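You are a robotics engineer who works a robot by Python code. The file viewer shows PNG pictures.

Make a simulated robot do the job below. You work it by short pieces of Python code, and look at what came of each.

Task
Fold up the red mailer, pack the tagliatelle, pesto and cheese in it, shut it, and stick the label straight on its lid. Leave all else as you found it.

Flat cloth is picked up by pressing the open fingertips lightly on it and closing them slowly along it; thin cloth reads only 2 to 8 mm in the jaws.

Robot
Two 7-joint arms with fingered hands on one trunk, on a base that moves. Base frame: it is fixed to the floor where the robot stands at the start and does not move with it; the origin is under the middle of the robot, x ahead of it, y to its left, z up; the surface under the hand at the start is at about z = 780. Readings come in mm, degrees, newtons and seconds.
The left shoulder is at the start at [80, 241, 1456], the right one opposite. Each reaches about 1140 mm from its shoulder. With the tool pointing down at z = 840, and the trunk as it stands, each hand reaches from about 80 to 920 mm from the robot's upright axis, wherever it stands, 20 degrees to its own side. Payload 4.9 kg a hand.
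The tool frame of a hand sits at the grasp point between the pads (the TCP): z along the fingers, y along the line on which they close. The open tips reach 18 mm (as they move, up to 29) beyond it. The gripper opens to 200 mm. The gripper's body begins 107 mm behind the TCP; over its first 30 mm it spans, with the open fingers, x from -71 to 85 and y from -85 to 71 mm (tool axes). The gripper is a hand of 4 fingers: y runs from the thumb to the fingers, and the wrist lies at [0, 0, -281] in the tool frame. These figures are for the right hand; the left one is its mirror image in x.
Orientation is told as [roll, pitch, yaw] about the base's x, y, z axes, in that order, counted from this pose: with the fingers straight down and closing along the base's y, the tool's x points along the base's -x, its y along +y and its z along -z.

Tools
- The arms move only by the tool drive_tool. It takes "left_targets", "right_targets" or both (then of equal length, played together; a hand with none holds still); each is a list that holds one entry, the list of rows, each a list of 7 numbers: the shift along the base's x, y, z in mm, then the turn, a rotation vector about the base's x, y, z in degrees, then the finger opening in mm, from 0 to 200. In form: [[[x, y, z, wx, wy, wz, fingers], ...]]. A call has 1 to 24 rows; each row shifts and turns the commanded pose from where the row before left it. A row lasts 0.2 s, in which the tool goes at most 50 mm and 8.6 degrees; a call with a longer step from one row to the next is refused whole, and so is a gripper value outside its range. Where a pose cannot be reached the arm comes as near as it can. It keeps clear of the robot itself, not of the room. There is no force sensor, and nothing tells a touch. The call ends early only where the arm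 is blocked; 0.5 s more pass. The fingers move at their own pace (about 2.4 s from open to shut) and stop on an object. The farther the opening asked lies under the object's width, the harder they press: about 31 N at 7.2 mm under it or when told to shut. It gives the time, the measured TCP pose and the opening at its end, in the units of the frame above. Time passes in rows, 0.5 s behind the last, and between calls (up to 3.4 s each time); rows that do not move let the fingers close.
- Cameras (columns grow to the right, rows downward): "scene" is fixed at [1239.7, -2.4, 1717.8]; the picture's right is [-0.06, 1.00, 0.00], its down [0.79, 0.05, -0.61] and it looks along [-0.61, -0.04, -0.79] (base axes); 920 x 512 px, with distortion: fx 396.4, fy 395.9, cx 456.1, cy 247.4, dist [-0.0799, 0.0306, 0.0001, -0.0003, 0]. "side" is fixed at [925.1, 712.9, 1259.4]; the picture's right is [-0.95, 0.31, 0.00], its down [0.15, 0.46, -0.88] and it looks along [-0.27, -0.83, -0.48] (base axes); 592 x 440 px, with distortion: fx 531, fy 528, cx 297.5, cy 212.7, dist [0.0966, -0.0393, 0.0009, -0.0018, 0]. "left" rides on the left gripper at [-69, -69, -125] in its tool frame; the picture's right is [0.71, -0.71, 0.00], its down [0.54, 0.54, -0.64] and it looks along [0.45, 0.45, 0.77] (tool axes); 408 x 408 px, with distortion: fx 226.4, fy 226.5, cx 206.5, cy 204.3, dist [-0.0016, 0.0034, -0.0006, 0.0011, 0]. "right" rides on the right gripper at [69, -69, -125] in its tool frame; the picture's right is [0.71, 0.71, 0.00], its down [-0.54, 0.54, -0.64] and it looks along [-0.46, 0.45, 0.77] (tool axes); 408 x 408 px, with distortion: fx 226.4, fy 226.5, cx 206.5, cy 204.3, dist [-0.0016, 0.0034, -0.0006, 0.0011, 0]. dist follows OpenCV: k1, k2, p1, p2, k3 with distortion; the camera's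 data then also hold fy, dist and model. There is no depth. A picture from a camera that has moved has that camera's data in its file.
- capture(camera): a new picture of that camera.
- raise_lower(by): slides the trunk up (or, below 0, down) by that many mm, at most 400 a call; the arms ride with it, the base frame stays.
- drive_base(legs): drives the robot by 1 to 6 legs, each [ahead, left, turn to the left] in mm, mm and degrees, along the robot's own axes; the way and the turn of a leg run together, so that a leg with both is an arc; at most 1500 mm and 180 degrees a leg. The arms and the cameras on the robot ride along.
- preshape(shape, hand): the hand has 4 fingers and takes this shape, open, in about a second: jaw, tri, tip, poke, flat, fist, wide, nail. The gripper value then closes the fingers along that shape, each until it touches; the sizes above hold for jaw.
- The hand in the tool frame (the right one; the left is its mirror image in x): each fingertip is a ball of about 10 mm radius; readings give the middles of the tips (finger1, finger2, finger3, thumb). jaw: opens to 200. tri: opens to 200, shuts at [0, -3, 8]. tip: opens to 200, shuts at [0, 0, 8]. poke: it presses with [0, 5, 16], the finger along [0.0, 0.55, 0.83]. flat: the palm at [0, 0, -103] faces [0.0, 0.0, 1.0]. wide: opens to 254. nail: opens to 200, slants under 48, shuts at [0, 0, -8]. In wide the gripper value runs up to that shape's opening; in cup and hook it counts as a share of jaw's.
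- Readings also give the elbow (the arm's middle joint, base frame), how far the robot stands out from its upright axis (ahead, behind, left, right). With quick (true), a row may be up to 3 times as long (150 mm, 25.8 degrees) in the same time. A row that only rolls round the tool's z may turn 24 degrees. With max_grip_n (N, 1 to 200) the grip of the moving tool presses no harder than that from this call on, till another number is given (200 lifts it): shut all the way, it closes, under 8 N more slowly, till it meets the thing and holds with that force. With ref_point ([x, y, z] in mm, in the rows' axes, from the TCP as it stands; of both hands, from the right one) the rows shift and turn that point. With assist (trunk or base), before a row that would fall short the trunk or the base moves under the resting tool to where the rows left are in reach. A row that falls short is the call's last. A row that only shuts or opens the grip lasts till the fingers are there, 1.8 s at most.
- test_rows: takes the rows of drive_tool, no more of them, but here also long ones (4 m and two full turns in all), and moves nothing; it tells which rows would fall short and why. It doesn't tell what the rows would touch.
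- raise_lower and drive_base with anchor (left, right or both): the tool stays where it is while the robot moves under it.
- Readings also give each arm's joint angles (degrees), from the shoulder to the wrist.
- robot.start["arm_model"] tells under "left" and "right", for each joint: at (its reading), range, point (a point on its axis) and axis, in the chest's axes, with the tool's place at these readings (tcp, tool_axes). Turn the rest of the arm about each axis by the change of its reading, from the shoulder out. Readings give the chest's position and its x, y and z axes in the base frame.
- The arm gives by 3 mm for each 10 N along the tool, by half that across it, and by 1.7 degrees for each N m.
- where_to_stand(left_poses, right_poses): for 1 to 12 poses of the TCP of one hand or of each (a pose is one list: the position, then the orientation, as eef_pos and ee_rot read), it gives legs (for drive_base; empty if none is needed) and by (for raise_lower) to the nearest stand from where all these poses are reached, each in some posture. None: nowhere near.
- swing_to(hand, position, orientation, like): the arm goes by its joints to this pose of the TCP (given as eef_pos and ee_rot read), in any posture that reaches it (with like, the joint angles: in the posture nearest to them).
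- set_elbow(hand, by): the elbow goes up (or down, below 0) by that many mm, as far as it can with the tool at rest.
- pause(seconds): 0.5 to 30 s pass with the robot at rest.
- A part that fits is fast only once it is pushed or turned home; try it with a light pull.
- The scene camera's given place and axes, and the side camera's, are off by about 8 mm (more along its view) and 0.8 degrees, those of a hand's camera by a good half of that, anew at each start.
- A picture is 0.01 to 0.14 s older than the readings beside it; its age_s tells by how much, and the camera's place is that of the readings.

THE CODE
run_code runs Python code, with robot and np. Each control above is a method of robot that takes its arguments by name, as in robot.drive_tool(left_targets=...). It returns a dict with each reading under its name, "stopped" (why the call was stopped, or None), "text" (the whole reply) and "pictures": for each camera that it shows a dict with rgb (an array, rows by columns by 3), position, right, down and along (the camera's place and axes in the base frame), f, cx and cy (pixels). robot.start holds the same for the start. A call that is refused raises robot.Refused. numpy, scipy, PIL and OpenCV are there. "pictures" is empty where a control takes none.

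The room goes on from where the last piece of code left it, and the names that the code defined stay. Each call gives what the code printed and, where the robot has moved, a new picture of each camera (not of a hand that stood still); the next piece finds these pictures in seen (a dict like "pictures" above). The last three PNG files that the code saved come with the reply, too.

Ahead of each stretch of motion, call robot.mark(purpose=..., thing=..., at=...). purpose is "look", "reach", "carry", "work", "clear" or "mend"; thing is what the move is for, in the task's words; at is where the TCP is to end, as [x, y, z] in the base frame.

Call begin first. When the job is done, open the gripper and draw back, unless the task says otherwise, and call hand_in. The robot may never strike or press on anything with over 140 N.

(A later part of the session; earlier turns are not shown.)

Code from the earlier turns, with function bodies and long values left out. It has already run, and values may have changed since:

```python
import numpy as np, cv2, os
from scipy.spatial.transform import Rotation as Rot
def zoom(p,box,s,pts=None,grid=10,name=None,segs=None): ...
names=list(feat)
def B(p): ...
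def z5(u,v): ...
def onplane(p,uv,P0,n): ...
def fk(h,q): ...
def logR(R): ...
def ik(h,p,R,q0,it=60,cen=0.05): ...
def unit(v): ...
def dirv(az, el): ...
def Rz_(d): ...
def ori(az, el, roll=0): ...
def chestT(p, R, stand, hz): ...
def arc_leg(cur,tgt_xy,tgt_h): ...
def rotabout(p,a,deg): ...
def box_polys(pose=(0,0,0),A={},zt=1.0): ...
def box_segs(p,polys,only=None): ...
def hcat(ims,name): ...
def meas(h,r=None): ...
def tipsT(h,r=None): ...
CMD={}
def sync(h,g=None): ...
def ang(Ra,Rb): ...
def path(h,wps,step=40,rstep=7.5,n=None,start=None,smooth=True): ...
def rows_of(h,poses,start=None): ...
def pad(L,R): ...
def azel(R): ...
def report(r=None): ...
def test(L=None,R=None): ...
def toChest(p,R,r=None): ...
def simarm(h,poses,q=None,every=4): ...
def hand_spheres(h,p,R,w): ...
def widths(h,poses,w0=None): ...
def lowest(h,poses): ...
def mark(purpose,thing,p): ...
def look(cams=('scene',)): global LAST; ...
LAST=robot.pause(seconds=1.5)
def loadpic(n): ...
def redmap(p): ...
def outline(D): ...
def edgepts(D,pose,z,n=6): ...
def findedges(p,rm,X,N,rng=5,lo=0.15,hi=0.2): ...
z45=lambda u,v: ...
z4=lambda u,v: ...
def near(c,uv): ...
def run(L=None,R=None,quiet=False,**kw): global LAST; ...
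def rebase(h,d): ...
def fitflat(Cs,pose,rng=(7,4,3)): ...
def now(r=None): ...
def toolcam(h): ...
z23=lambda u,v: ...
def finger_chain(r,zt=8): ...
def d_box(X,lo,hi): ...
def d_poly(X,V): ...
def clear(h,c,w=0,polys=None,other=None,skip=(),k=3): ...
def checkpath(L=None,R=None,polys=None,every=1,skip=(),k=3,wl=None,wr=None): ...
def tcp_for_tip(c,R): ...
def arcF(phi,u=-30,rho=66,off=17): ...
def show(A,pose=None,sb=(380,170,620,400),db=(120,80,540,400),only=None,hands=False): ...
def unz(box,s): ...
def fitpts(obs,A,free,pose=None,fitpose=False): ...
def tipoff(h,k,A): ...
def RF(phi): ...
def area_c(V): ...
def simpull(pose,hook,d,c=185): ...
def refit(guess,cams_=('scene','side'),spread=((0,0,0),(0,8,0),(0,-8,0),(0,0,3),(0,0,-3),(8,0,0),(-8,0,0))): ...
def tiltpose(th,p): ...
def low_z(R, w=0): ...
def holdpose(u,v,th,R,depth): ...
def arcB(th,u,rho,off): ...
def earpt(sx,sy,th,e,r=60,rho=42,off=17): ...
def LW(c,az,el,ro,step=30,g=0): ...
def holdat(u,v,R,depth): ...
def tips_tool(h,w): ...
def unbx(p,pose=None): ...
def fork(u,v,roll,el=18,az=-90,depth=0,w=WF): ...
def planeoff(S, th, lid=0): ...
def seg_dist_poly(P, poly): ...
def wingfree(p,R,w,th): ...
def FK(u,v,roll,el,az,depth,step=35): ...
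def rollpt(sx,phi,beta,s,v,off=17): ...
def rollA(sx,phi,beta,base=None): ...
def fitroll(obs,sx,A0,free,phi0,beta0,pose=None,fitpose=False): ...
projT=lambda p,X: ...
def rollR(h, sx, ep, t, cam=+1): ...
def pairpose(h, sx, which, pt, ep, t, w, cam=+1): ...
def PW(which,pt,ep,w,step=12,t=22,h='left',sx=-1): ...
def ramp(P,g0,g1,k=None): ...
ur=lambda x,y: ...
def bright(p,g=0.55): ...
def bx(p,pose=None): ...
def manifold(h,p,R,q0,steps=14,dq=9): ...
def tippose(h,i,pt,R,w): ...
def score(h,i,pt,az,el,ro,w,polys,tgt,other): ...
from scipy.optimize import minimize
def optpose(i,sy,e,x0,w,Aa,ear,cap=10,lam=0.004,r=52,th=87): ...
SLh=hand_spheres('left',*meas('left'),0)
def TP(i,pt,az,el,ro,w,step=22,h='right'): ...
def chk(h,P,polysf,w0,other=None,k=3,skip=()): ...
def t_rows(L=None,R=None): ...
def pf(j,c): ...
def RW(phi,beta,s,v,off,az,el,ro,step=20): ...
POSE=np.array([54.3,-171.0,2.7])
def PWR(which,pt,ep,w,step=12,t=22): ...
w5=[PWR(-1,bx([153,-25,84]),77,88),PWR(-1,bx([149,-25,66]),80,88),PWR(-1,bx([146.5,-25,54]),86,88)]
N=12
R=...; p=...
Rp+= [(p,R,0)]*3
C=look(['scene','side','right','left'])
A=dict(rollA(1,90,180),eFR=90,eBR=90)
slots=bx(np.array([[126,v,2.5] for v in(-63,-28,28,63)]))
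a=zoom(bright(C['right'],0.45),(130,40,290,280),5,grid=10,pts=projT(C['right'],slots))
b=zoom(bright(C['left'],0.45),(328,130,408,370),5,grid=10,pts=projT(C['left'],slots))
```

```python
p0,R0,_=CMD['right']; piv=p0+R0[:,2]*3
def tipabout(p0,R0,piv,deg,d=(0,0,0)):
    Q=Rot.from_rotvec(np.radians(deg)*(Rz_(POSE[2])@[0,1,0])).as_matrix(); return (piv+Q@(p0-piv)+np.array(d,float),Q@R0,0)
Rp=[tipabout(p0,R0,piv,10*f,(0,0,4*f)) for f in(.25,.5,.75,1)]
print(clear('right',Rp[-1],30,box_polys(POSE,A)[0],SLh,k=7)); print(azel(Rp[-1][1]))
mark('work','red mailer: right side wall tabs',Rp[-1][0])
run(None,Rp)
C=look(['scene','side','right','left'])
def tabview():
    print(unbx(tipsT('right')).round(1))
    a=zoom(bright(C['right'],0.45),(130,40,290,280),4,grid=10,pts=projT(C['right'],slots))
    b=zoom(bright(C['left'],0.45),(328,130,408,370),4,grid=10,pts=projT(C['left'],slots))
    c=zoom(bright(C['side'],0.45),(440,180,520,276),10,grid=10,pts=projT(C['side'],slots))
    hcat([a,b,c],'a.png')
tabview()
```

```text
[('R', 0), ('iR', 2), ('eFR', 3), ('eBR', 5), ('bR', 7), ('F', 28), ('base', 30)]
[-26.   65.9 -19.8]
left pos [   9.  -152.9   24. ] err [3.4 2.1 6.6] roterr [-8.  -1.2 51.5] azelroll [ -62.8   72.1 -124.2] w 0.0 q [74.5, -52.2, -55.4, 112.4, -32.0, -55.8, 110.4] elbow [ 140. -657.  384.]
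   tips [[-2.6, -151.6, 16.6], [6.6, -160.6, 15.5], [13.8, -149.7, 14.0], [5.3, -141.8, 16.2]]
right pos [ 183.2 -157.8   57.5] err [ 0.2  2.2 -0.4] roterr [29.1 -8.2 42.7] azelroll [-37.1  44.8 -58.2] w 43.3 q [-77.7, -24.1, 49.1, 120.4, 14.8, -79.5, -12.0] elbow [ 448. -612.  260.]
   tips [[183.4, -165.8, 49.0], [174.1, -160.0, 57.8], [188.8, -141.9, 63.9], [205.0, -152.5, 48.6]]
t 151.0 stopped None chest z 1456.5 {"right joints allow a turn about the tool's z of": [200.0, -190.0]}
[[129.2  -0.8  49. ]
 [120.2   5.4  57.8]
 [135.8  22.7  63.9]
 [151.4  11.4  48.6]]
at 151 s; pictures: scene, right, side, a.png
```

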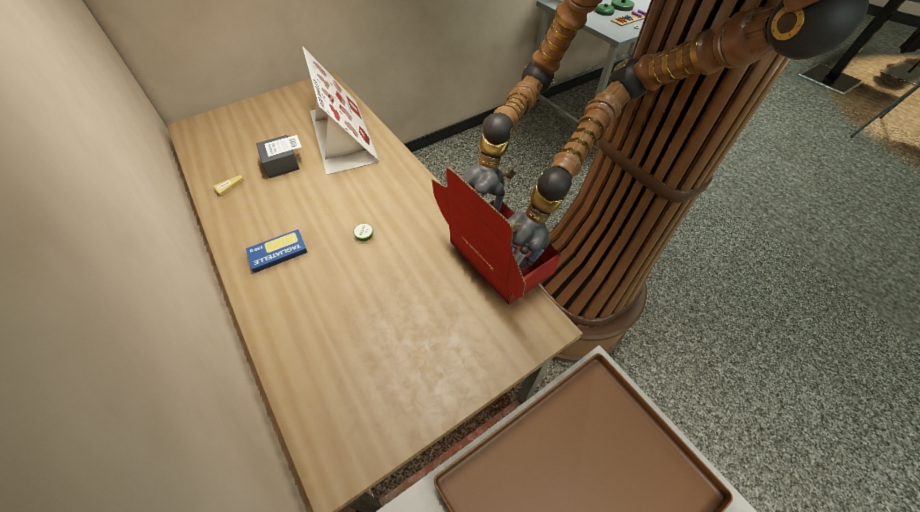

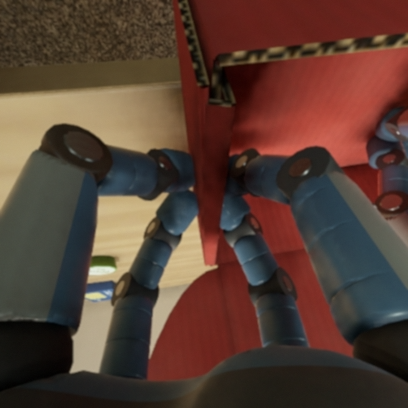

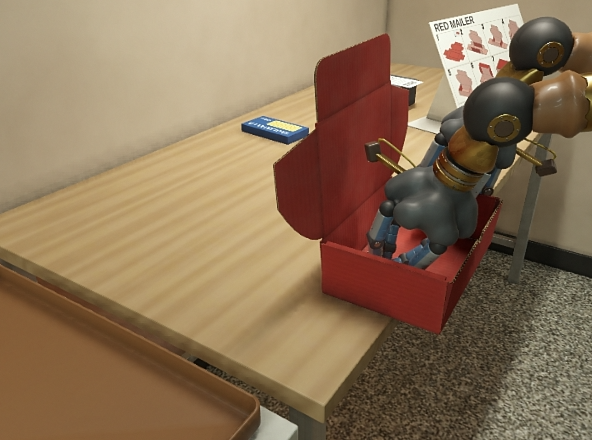

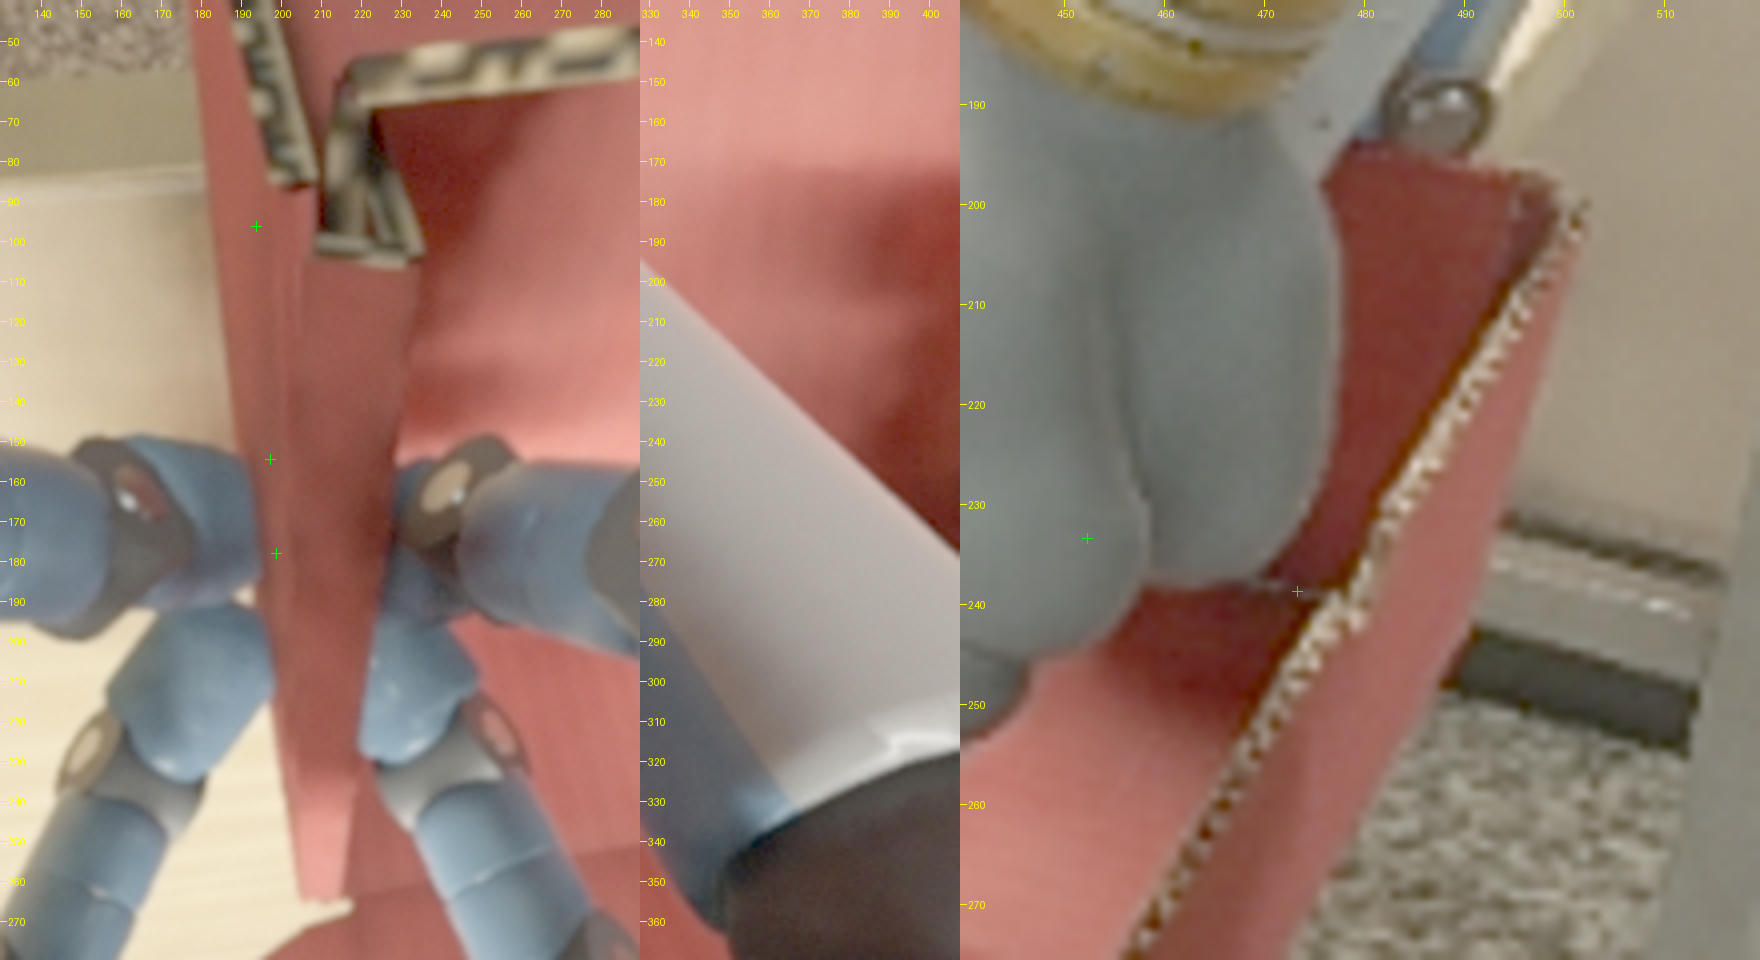

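```python
pP,RP=p0,R0
R0=np.diag([-1.,1,-1])
import types
used=set()
for k,v in list(globals().items()):
    if isinstance(v,types.FunctionType) and v.__code__.co_filename.startswith('code'):
        def names(c):
            s=set(c.co_names)
            for x_ in c.co_consts:
                if isinstance(x_,types.CodeType): s|=names(x_)
            return s
        used|={n for n in names(v.__code__) if n in globals() and not callable(globals()[n]) and not isinstance(globals()[n],types.ModuleType)}
print(sorted(used))
report(); C=look(['scene','side','right','left']); tabview()
```

```text
['A', 'AM', 'BM', 'C', 'C1', 'CAL', 'CMD', 'COM', 'DIM', 'EDGE', 'LAST', 'OBST', 'OT', 'P0', 'POSE', 'R0', 'S', 'S0', 'SLh', 'T', 'T1', 'WF', 'dk', 'keep', 'robot', 'roll', 'slots', 'st', 'x', 'xcal']
left pos [   9.  -152.9   24. ] err [3.4 2.1 6.6] roterr [ 0.3  0.3 -0. ] azelroll [  -3.5   64.7 -132.4] w 0.0 q [74.5, -52.2, -55.4, 112.4, -32.0, -55.8, 110.4] elbow [ 140. -657.  384.]
   tips [[3.1, -142.1, 17.8], [1.8, -154.6, 14.9], [14.9, -153.3, 14.0], [15.7, -142.2, 17.8]]
right pos [ 183.2 -157.8   57.5] err [ 0.2  2.2 -0.4] roterr [ 0.3 -0.3 -0.2] azelroll [-25.   65.8 -20.6] w 43.3 q [-77.7, -24.1, 49.1, 120.4, 14.8, -79.5, -12.0] elbow [ 448. -612.  260.]
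   tips [[175.9, -166.1, 53.9], [175.3, -152.8, 58.4], [199.0, -149.3, 55.8], [199.7, -172.8, 48.4]]
t 151.0 stopped None chest z 1456.5 {"right joints allow a turn about the tool's z of": [200.0, -190.0]}
[[121.7  -0.9  53.9]
 [121.7  12.5  58.4]
 [145.5  14.9  55.8]
 [145.2  -8.6  48.4]]
at 151 s; pictures: a.png
```

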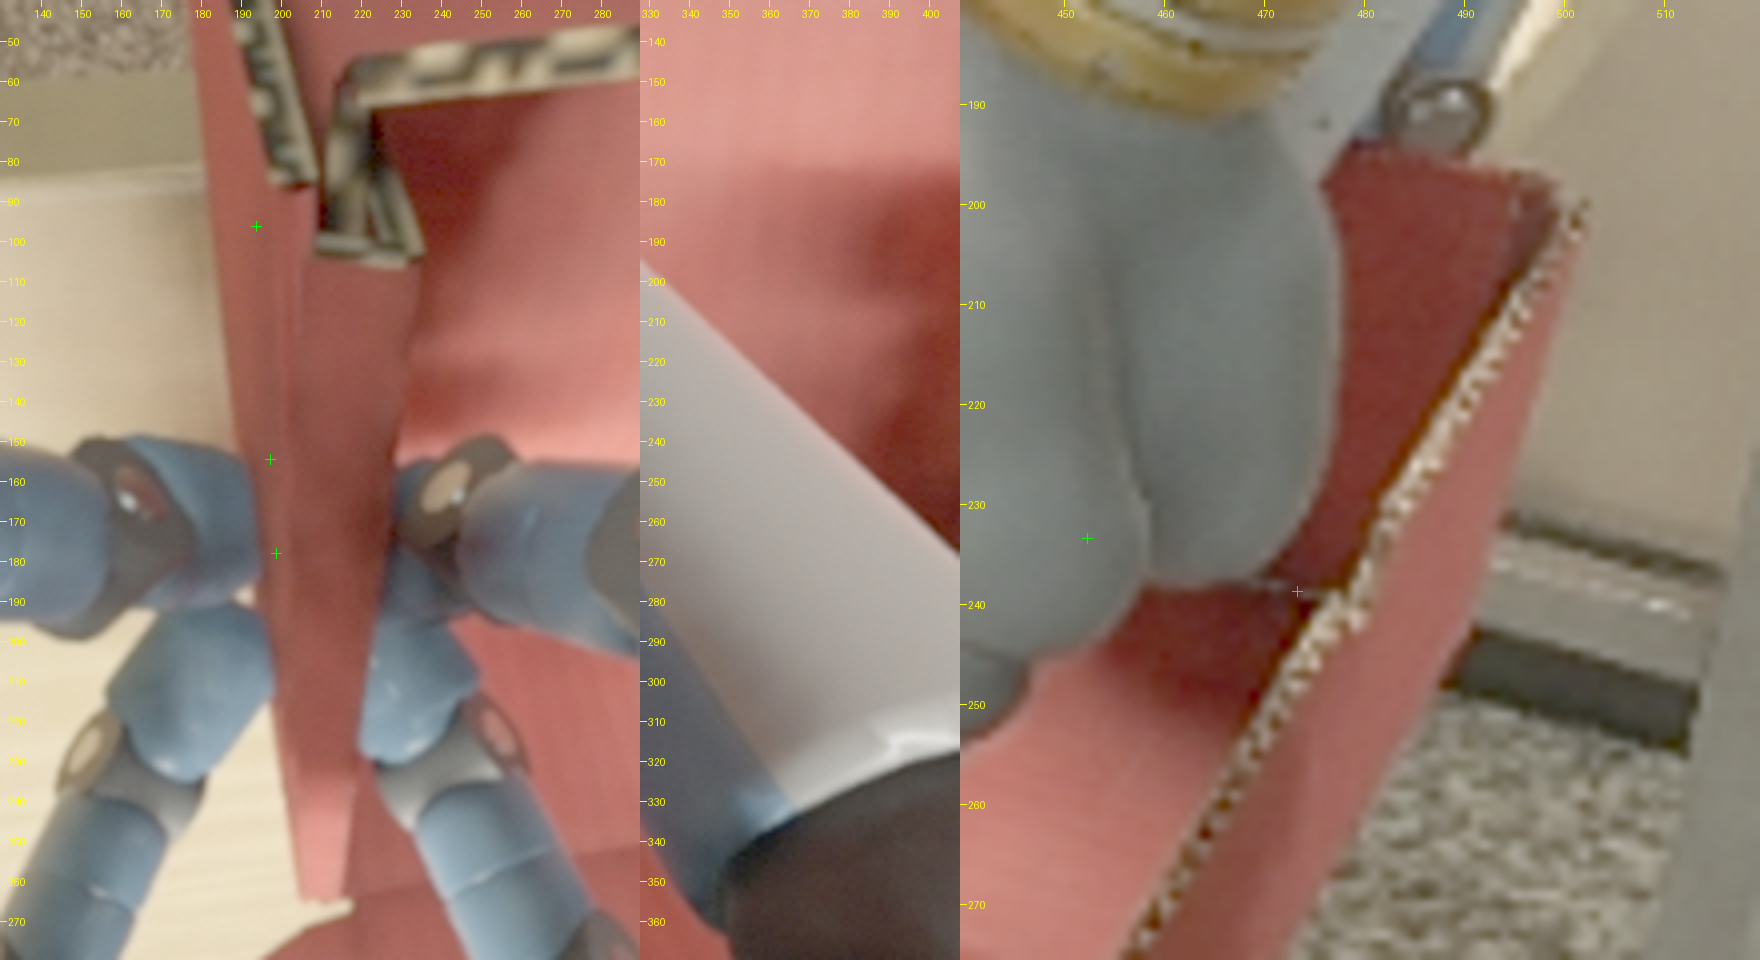

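```python
pP,RP,_=CMD['right']; pv=pP+RP[:,2]*3
Rp=[tipabout(pP,RP,pv,-10*f,(2*f,0,-11*f)) for f in(.25,.5,.75,1)]
run(None,Rp)
C=look(['scene','side','right','left']); tabview()
```

```text
left pos [   9.  -153.1   23.9] err [3.4 1.9 6.5] roterr [0.4 0.3 0.1] azelroll [  -3.7   64.5 -132.4] w 0.0 q [74.5, -52.1, -55.4, 112.2, -31.9, -55.6, 110.5] elbow [ 136. -656.  384.]
   tips [[3.1, -142.2, 17.7], [1.8, -154.8, 14.8], [14.9, -153.4, 13.9], [15.7, -142.3, 17.7]]
right pos [ 182.2 -158.4   54.1] err [-2.4  1.5  7.1] roterr [0.6 0.4 0.2] azelroll [ -3.8  67.4 -44. ] w 43.2 q [-81.4, -21.4, 48.3, 119.6, 4.1, -85.6, -11.6] elbow [ 428. -600.  252.]
   tips [[175.1, -166.4, 51.3], [175.5, -153.0, 53.6], [198.0, -149.9, 55.1], [199.5, -172.7, 48.2]]
t 152.2 stopped None chest z 1455.3 {"right joints allow a turn about the tool's z of": [200.0, -180.0]}
[[120.9  -1.1  51.3]
 [121.9  12.2  53.6]
 [144.5  14.3  55.1]
 [145.   -8.5  48.2]]
at 152 s; pictures: scene, right, side, a.png
```

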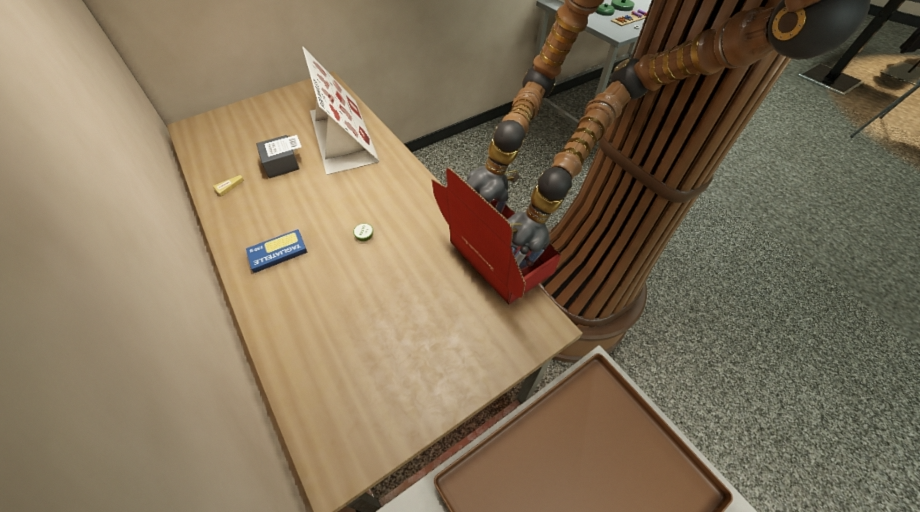

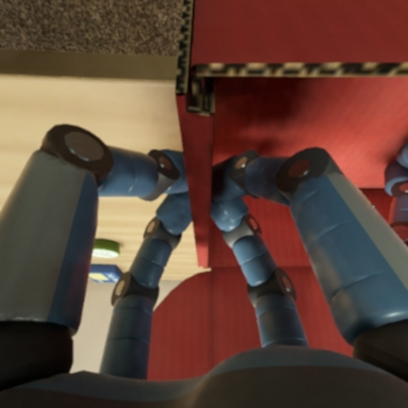

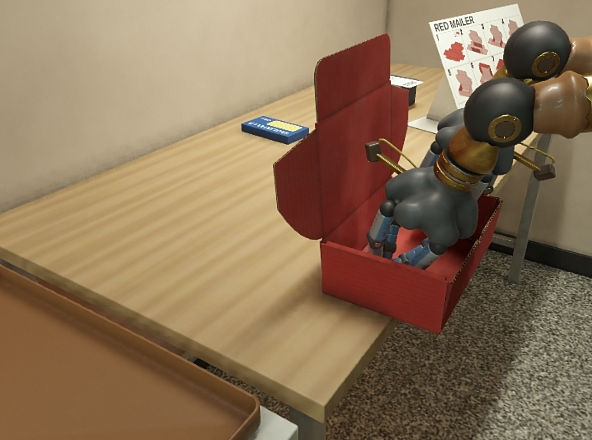

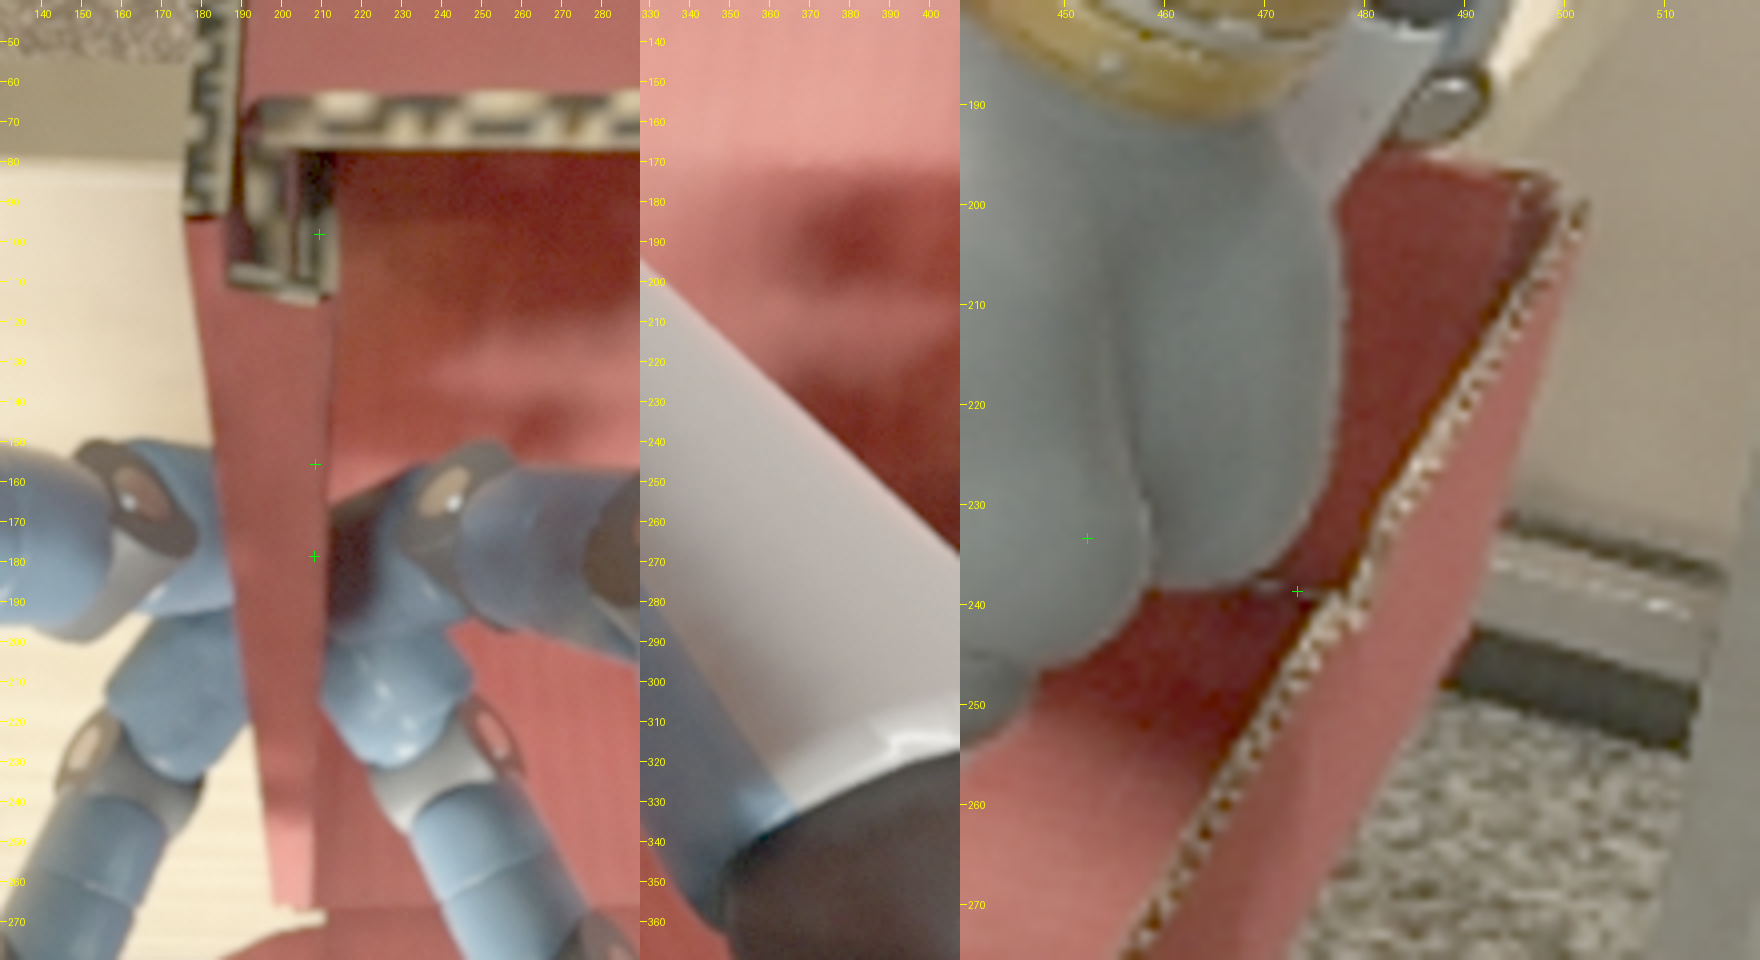

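```python
POSE=np.array([58.3,-171.0,2.7]); A['B']=88; A['lid']=-3; A['F']=87
def lidpt(pose,Aa,panel,u,a,off):
    # point on a lid-side panel: flat coords (u,a from the lid hinge), off>0 on the inner side
    T_=box_polys(pose,Aa)[1][panel]; return (T_@[u,169.5+a,off,1])[:3]
PT=np.array([20.,-20,0])
print(lidpt(PT,A,'lid',-98,153,12),lidpt(PT,A,'tuck',-98,168+36,-12))
# wrench key poses, left hand: finger 0 behind the tuck, finger 2 before the lid
def wr_pose(x,th,w,pose,Aa):
    az,el,ro,s,u=x; R=ori(az-pose[2],el,ro); return tippose('left',0,lidpt(pose,dict(Aa,tuck=th),'tuck',u,168+s,-12),R,w),R
def wr_eval(x,th,w,pose,Aa):
    p,R=wr_pose(x,th,w,pose,Aa); S_=hand_spheres('left',p,R,w); P=box_polys(pose,dict(Aa,tuck=th))[0]; o={}
    for n in('lid','wL','tuck'):
        d=d_poly(S_[:,:3],P[n])-S_[:,3]-1
        if n=='tuck': o['tuckA']=d[:15].min(); d=d[15:]
        if n=='lid': o['C']=d[30:45].min(); d=np.r_[d[:30],d[45:]]
        o[n]=d.min()
    return o
def wr_opt(th,x0,w,pose,Aa,cgap):
    def f(x):
        o=wr_eval(x,th,w,pose,Aa); c=0
        for n in('lid','wL','tuck'): c+=max(0,5-o[n])**2
        c+=max(0,-o['tuckA'])**2+ (max(0,-o['C'])**2+max(0,o['C']-cgap)**2)
        return c+0.01*np.sum((x[:4]-x0[:4])**2*[1,1,.05,.5])+0.3*(x[4]+96)**2+max(0,x[3]-60)**2
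    s=minimize(f,x0,method='Nelder-Mead',options=dict(maxfev=900,initial_simplex=x0+np.r_[np.zeros((1,5)),6*np.eye(5)]))
    print(th,s.x.round(),{k:round(v) for k,v in wr_eval(s.x,th,w,pose,Aa).items()}); return s.x
for w in(36,46):
    xx=np.array([85,8,243,38,-96.]); print('w',w)
    for th,cg in((0,1),(20,1),(40,1),(60,2),(75,8),(90,25),(98,25)): xx=wr_opt(th,xx,w,PT,A,cg)
```

```text
[-78.   70.3 237.9] [-78.   98.6 286.6]
w 36
0 [ 89.   6. 227. -11. -96.] {'C': 0, 'lid': 5, 'wL': 5, 'tuckA': 48, 'tuck': 5}
20 [ 90.   6. 223. -10. -96.] {'C': 3, 'lid': 5, 'wL': 5, 'tuckA': 40, 'tuck': 4}
40 [ 90.   6. 223.  -9. -96.] {'C': 3, 'lid': 5, 'wL': 5, 'tuckA': 34, 'tuck': 3}
60 [ 88.  -5. 233.  -9. -96.] {'C': 3, 'lid': 5, 'wL': 7, 'tuckA': 32, 'tuck': 3}
75 [ 85.  -8. 243.  -1. -96.] {'C': 0, 'lid': 4, 'wL': 5, 'tuckA': 31, 'tuck': 0}
90 [ 86.  -9. 258.   9. -96.] {'C': 3, 'lid': 4, 'wL': 5, 'tuckA': 31, 'tuck': 0}
98 [ 85. -11. 265.  13. -97.] {'C': 6, 'lid': 2, 'wL': 3, 'tuckA': 31, 'tuck': 0}
w 46
0 [ 90.   6. 228. -11. -96.] {'C': 0, 'lid': 7, 'wL': 5, 'tuckA': 57, 'tuck': 5}
20 [ 90.   6. 224. -10. -96.] {'C': 3, 'lid': 7, 'wL': 5, 'tuckA': 50, 'tuck': 4}
40 [ 90.   6. 224.  -9. -96.] {'C': 3, 'lid': 7, 'wL': 5, 'tuckA': 45, 'tuck': 3}
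60 [ 90.   6. 232.  -9. -96.] {'C': 3, 'lid': 10, 'wL': 13, 'tuckA': 42, 'tuck': 3}
75 [ 93.  -8. 242.  -8. -97.] {'C': 3, 'lid': 4, 'wL': 5, 'tuckA': 41, 'tuck': 3}
90 [ 92.  -7. 255.   5. -96.] {'C': 1, 'lid': 5, 'wL': 5, 'tuckA': 41, 'tuck': 0}
98 [ 90.  -7. 262.  12. -96.] {'C': 5, 'lid': 5, 'wL': 5, 'tuckA': 40, 'tuck': 0}
at 152 s; pictures: none, as the robot has not moved
```

```python
def sph(h,i):
    j={0:2,2:0}.get(i,i) if h=='left' else i; return np.arange(15*j,15*j+15)
def wr_pose(x,th,w,pose,Aa,h='left',iA=0):
    az,el,ro,s,u=x; R=ori(az-pose[2],el,ro); return tippose(h,iA,lidpt(pose,dict(Aa,tuck=th),'tuck',u,168+s,-12),R,w),R
def wr_eval(x,th,w,pose,Aa):
    p,R=wr_pose(x,th,w,pose,Aa); S_=hand_spheres('left',p,R,w); P=box_polys(pose,dict(Aa,tuck=th))[0]; o={}
    for n in('lid','wL','tuck'):
        d=d_poly(S_[:,:3],P[n])-S_[:,3]-1
        if n=='tuck': o['tuckA']=d[sph('left',0)].min(); d=np.delete(d,sph('left',0))
        if n=='lid': o['C']=d[sph('left',2)].min(); d=np.delete(d,sph('left',2))
        o[n]=d.min()
    return o
XW={}
for w in(36,46,56):
    xx=np.array([85,8,243,38+(w-36)/2,-96.]); print('w',w)
    for th,cg in((0,1),(20,1),(40,1),(60,2),(75,8),(90,25),(98,25)): xx=wr_opt(th,xx,w,PT,A,cg); XW[w,th]=xx
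```

```text
w 36
0 [ 85.   8. 241.  38. -96.] {'C': 0, 'lid': 14, 'wL': 7, 'tuckA': 0, 'tuck': 5}
20 [ 85.   8. 254.  37. -96.] {'C': 1, 'lid': 9, 'wL': 5, 'tuckA': 0, 'tuck': 8}
40 [ 80.   9. 262.  27. -96.] {'C': 1, 'lid': 5, 'wL': 5, 'tuckA': 0, 'tuck': 5}
60 [ 80.   9. 262.  17. -96.] {'C': 1, 'lid': 5, 'wL': 5, 'tuckA': 0, 'tuck': 8}
75 [ 80.   9. 262.  12. -96.] {'C': 1, 'lid': 5, 'wL': 5, 'tuckA': 0, 'tuck': 9}
90 [ 74.   2. 267.  12. -95.] {'C': -1, 'lid': 4, 'wL': 4, 'tuckA': 0, 'tuck': 4}
98 [ 74.  -1. 272.  15. -96.] {'C': -2, 'lid': 1, 'wL': 2, 'tuckA': 0, 'tuck': 2}
w 46
0 [ 85.   8. 244.  43. -96.] {'C': 1, 'lid': 18, 'wL': 7, 'tuckA': 0, 'tuck': 10}
20 [ 83.   8. 257.  42. -96.] {'C': 1, 'lid': 14, 'wL': 5, 'tuckA': 0, 'tuck': 13}
40 [ 77.   8. 267.  34. -96.] {'C': 1, 'lid': 8, 'wL': 5, 'tuckA': 0, 'tuck': 8}
60 [ 77.   7. 270.  27. -96.] {'C': 2, 'lid': 5, 'wL': 5, 'tuckA': 0, 'tuck': 6}
75 [ 77.   7. 270.  21. -96.] {'C': 2, 'lid': 5, 'wL': 5, 'tuckA': 0, 'tuck': 10}
90 [ 77.   7. 270.  17. -96.] {'C': 2, 'lid': 5, 'wL': 5, 'tuckA': 0, 'tuck': 9}
98 [ 71.   6. 272.  17. -96.] {'C': 1, 'lid': 4, 'wL': 4, 'tuckA': 0, 'tuck': 4}
w 56
0 [ 85.   8. 247.  48. -96.] {'C': 1, 'lid': 24, 'wL': 6, 'tuckA': 0, 'tuck': 15}
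20 [ 82.   7. 260.  46. -96.] {'C': 1, 'lid': 18, 'wL': 5, 'tuckA': 0, 'tuck': 18}
40 [ 75.   6. 269.  39. -96.] {'C': 1, 'lid': 11, 'wL': 5, 'tuckA': 0, 'tuck': 11}
60 [ 73.   5. 275.  35. -96.] {'C': 2, 'lid': 5, 'wL': 5, 'tuckA': 0, 'tuck': 5}
75 [ 73.   5. 275.  29. -96.] {'C': 2, 'lid': 5, 'wL': 5, 'tuckA': 0, 'tuck': 9}
90 [ 74.   5. 275.  25. -96.] {'C': 2, 'lid': 5, 'wL': 5, 'tuckA': 0, 'tuck': 14}
98 [ 74.   6. 275.  23. -96.] {'C': 3, 'lid': 5, 'wL': 5, 'tuckA': 0, 'tuck': 13}
at 152 s; pictures: none, as the robot has not moved
```

```python
def wr_opt2(th,x0,pose,Aa,cgap,smin=42,starts=1,m=6):
    def f(x):
        o=wr_eval(x[:5],th,x[5],pose,Aa); c=0
        for n in('lid','wL','tuck'): c+=max(0,m-o[n])**2
        p,R=wr_pose(x[:5],th,x[5],pose,Aa); uc=unbx(p+R@tips_tool('left',x[5])[2],pose)[0] if cgap<5 else 0
        c+=max(0,-o['tuckA'])**2+(max(0,-o['C'])**2+max(0,o['C']-cgap)**2)+max(0,-105-uc)**2
        return c+0.01*np.sum((x-x0)**2*[1,1,.1,.3,0,.1])+0.3*(x[4]+96)**2+max(0,x[3]-60)**2+max(0,smin-x[3])**2
    rs=np.random.RandomState(0); best=None
    for k in range(starts):
        xs=x0+(k>0)*rs.randn(6)*[15,10,25,5,0,25]
        s=minimize(f,xs,method='Nelder-Mead',options=dict(maxfev=900,initial_simplex=xs+np.r_[np.zeros((1,6)),6*np.eye(6)]))
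        if best is None or s.fun<best.fun: best=s
    print(th,best.x.round(),round(best.fun,1),{k:round(v) for k,v in wr_eval(best.x[:5],th,best.x[5],pose,Aa).items()}); return best.x
for w in(50,110):
    xx=np.array([85,5,250,46,-96.,w]); print('w',w)
    for th,cg in((0,1),(25,1),(50,1),(70,60),(90,60)): xx=wr_opt2(th,xx,PT,A,cg,starts=3)
```

```text
w 50
0 [ 85.   5. 246.  46. -96.  51.] 0.0 {'C': 0, 'lid': 22, 'wL': 6, 'tuckA': 0, 'tuck': 12}
25 [ 81.   0. 260.  42. -96.  44.] 0.7 {'C': 1, 'lid': 11, 'wL': 6, 'tuckA': 0, 'tuck': 11}
50 [ 74.  -6. 272.  42. -96.  57.] 1.3 {'C': 1, 'lid': 7, 'wL': 6, 'tuckA': 0, 'tuck': 7}
70 [ 75.  -2. 277.  42. -96.  72.] 0.4 {'C': 4, 'lid': 6, 'wL': 6, 'tuckA': 0, 'tuck': 9}
90 [ 77.   6. 281.  42. -96.  80.] 0.8 {'C': 5, 'lid': 6, 'wL': 6, 'tuckA': 0, 'tuck': 17}
w 110
0 [ 82.   5. 254.  58. -96. 104.] 0.8 {'C': 1, 'lid': 48, 'wL': 6, 'tuckA': 0, 'tuck': 49}
25 [ 77.  -0. 265.  56. -96. 104.] 0.7 {'C': 1, 'lid': 37, 'wL': 6, 'tuckA': 1, 'tuck': 37}
50 [ 70.   2. 274.  51. -96. 115.] 1.0 {'C': 1, 'lid': 29, 'wL': 6, 'tuckA': 1, 'tuck': 32}
70 [ 70.   3. 280.  53. -96. 111.] 0.1 {'C': 4, 'lid': 18, 'wL': 6, 'tuckA': 1, 'tuck': 23}
90 [ 77.  10. 283.  50. -96. 104.] 1.0 {'C': 6, 'lid': 13, 'wL': 6, 'tuckA': 1, 'tuck': 25}
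at 152 s; pictures: none, as the robot has not moved
```

```python
def carry(c,P1,P2):
    # move a hand pose along with the box from pose P1 to pose P2
    Q=Rz_(P2[2]-P1[2]); return (Q@(c[0]-[P1[0],P1[1],0])+[P2[0],P2[1],0],Q@c[1],c[2])
pm,Rm=meas('right'); cR=(np.r_[pm[0],CMD['right'][0][1],pm[2]+0.5],CMD['right'][1],0)
fr=[0,0,0,.06,.2,.4,.6,.8,.94,1,1,1]
poses=[POSE+(PT-POSE)*f for f in fr]
Rp=[carry(cR,POSE,q) for q in poses]
Rp[0]=((CMD['right'][0]+Rp[0][0])/2,Rp[0][1],0)
Rp[-2]=(Rp[-2][0]-[0,0,4],Rp[-2][1],0); Rp[-1]=(Rp[-1][0]-[0,0,8.5],Rp[-1][1],0)
pl_,Rl_,_=CMD['left']
Rw=ori(86,4,226); pw=lidpt(PT,A,'lid',-96,168+14,0)-8*Rw[:,2]; print(pw)
wl=[(pl_+[0,0,45],Rl_,0,24),(pl_+[-8,-4,108],ori(4,61,227),0,32),(np.array([-60,-125,190]),ori(38,42,227),48,34),(np.array([-135,-10,250]),ori(74,14,226),48,36),(pw-Rw[:,2]*62,Rw,48,22)]
Lp=path('left',wl); print(len(Lp))
checkpath(Lp,Rp,polys=lambda i:box_polys(poses[min(i,len(poses)-1)],A)[0],k=3); simarm('left',Lp); t_rows(Lp,Rp)
```

```text
[-84.   84.2 266.3]
20
0 L [6, -155, 39] [('base', 15), ('table', 17), ('lid', 18)] | R [183, -160, 51] [('R', 2), ('eFR', 5), ('eBR', 5)]
1 L [6, -155, 64] [('lid', 20), ('tuck', 26), ('iL', 29)] | R [182, -160, 55] [('R', -2), ('eFR', 1), ('eBR', 1)]
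2 L [3, -157, 97] [('tuck', 31), ('lid', 32), ('bL', 39)] | R [182, -160, 55] [('R', -4), ('eBR', -1), ('eFR', -1)]
3 L [-2, -159, 125] [('iL', 50), ('bL', 50), ('tuck', 51)] | R [180, -151, 55] [('R', -6), ('eBR', -3), ('eFR', -3)]
4 L [-9, -157, 142] [('bL', 52), ('iL', 52), ('L', 56)] | R [175, -131, 55] [('R', -8), ('eBR', -5), ('eFR', -4)]
5 L [-19, -153, 155] [('F', 52), ('bL', 55), ('iL', 55)] | R [167, -102, 55] [('R', -10), ('eBR', -7), ('eFR', -5)]
6 L [-31, -146, 166] [('F', 51), ('iL', 58), ('bL', 58)] | R [159, -73, 55] [('R', -11), ('eBR', -9), ('eFR', -6)]
7 L [-43, -138, 176] [('F', 59), ('bL', 63), ('iL', 63)] | R [152, -44, 55] [('R', -11), ('eBR', -10), ('iR', -6)]
8 L [-55, -129, 186] [('F', 68), ('bL', 71), ('iL', 71)] | R [147, -23, 55] [('R', -11), ('eBR', -10), ('iR', -6)]
9 L [-67, -118, 197] [('F', 78), ('bL', 78), ('iL', 78)] | R [144, -15, 55] [('R', -11), ('eBR', -10), ('iR', -6)]
10 L [-81, -104, 208] [('iL', 87), ('bL', 87), ('L', 88)] | R [144, -15, 51] [('R', -11), ('eBR', -10), ('iR', -6)]
11 L [-96, -85, 218] [('L', 97), ('bL', 97), ('iL', 98)] | R [144, -15, 46] [('R', -11), ('eBR', -10), ('iR', -6)]
12 L [-110, -65, 229] [('L', 105), ('bL', 105), ('lid', 106)] | R [144, -15, 46] [('R', -11), ('eBR', -10), ('iR', -6)]
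13 L [-123, -44, 238] [('lid', 88), ('wL', 89), ('tuck', 89)] | R [144, -15, 46] [('R', -11), ('eBR', -10), ('iR', -6)]
14 L [-132, -22, 246] [('lid', 72), ('wL', 73), ('tuck', 73)] | R [144, -15, 46] [('R', -11), ('eBR', -10), ('iR', -6)]
15 L [-136, -2, 252] [('wL', 56), ('tuck', 58), ('lid', 58)] | R [144, -15, 46] [('R', -11), ('eBR', -10), ('iR', -6)]
16 L [-140, 17, 258] [('wL', 36), ('tuck', 44), ('lid', 45)] | R [144, -15, 46] [('R', -11), ('eBR', -10), ('iR', -6)]
17 L [-143, 38, 263] [('wL', 16), ('tuck', 33), ('lid', 34)] | R [144, -15, 46] [('R', -11), ('eBR', -10), ('iR', -6)]
18 L [-145, 59, 267] [('wL', 0), ('tuck', 29), ('lid', 30)] | R [144, -15, 46] [('R', -11), ('eBR', -10), ('iR', -6)]
19 L [-146, 80, 271] [('wL', 8), ('tuck', 32), ('lid', 33)] | R [144, -15, 46] [('R', -11), ('eBR', -10), ('iR', -6)]
  left 3 [ 62. -41. -61. 126. -27. -74. 115.] 0 0 elbow [  63. -700.  323.]
  left 7 [ 51. -28. -44. 133.  11. -81.  91.] 0 0 elbow [ -38. -689.  265.]
  left 11 [ 40.  -8. -21. 121.  53. -89.  75.] 0 0 elbow [-170. -600.  228.]
  left 15 [ 53.  17. -37.  90.  87. -91.  58.] 0 0 elbow [-303. -472.  258.]
  left 19 [ 45.  40. -49.  57. 115. -89.  41.] 0 0 elbow [-380. -348.  350.]
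20 rows: every row is in reach
at 152 s; pictures: scene, side
```

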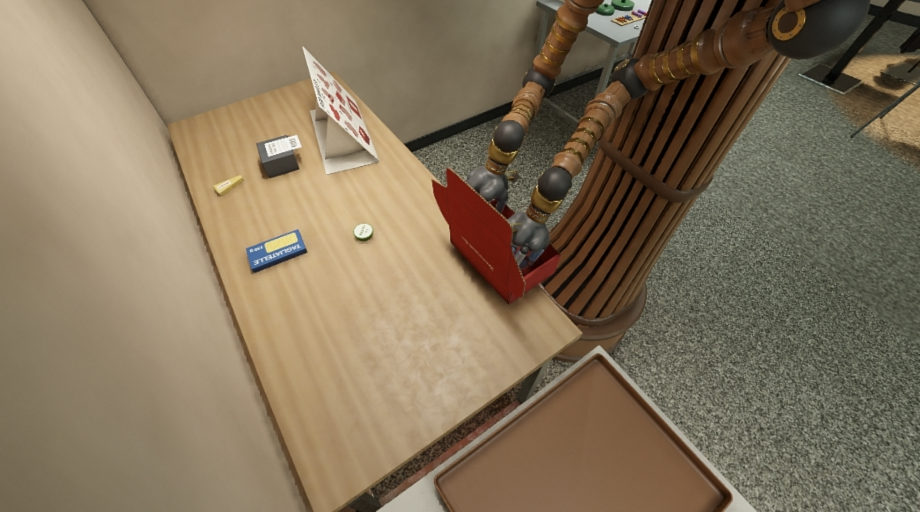

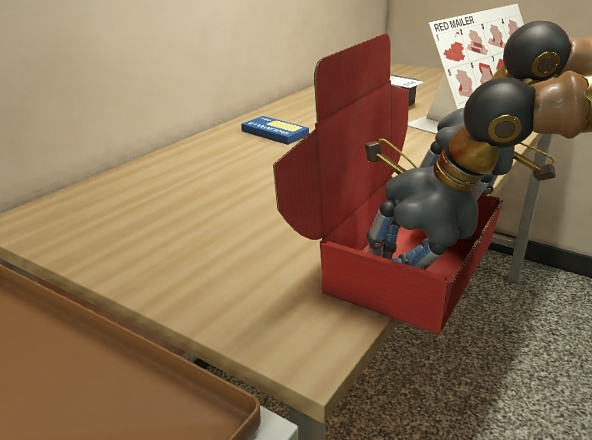

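```python
wl=[(pl_+[0,0,45],Rl_,0,24),(pl_+[-8,-4,108],ori(4,61,227),0,32),(np.array([-70,-125,195]),ori(38,42,227),48,36),(np.array([-155,-10,265]),ori(74,14,226),48,38),(pw-Rw[:,2]*78+[0,0,8],Rw,48,26)]
Lp=path('left',wl); print(len(Lp)); chk('left',Lp[-5:],box_polys(PT,A)[0],48)
mark('carry','red mailer: slide it fully onto the table',Rp[-1][0])
run(Lp,Rp)
C=look(['scene','side','right','left'])
POSE=PT.copy()
show(A,POSE,sb=(360,170,560,370),db=(180,10,480,330),hands=True)
```

```text
19
0 [-153, -20, 262] 48 [('wL', 80), ('tuck', 81), ('lid', 83)]
1 [-157, 3, 268] 48 [('wL', 58), ('tuck', 67), ('lid', 69)]
2 [-159, 26, 273] 48 [('wL', 36), ('tuck', 54), ('lid', 55)]
3 [-161, 52, 277] 48 [('wL', 19), ('tuck', 46), ('lid', 47)]
4 [-162, 79, 280] 48 [('wL', 18), ('tuck', 47), ('lid', 48)]
left pos [-158.9   83.5  277.1] err [ 2.7  4.7 -2.7] roterr [ 0.4 -0.  -0.1] azelroll [  86.1    3.9 -133.6] w 47.6 q [49.1, 41.2, -55.3, 60.0, 118.9, -87.4, 40.7] elbow [-401. -350.  354.]
   tips [[-150.9, 106.9, 300.2], [-154.3, 108.5, 253.6], [-151.1, 61.3, 252.8], [-148.0, 59.9, 300.1]]
right pos [143.1 -14.   54.4] err [-1.2  0.8  8.3] roterr [ 0.1 -0.1  0.5] azelroll [ -0.3  67.9 -45.2] w 43.9 q [-73.5, 13.3, 64.6, 99.9, -14.0, -83.2, -41.2] elbow [ 185. -531.  243.]
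   tips [[136.4, -22.3, 51.4], [137.7, -9.6, 54.4], [160.4, -8.7, 56.0], [160.5, -29.2, 47.9]]
t 158.6 stopped None chest z 1457.0 {"left joints allow a turn about the tool's z of": [210.0, -150.0], "right joints allow a turn about the tool's z of": [310.0, -140.0]}
at 159 s; pictures: scene, right, left, side, a.png, b.png, c.png
```

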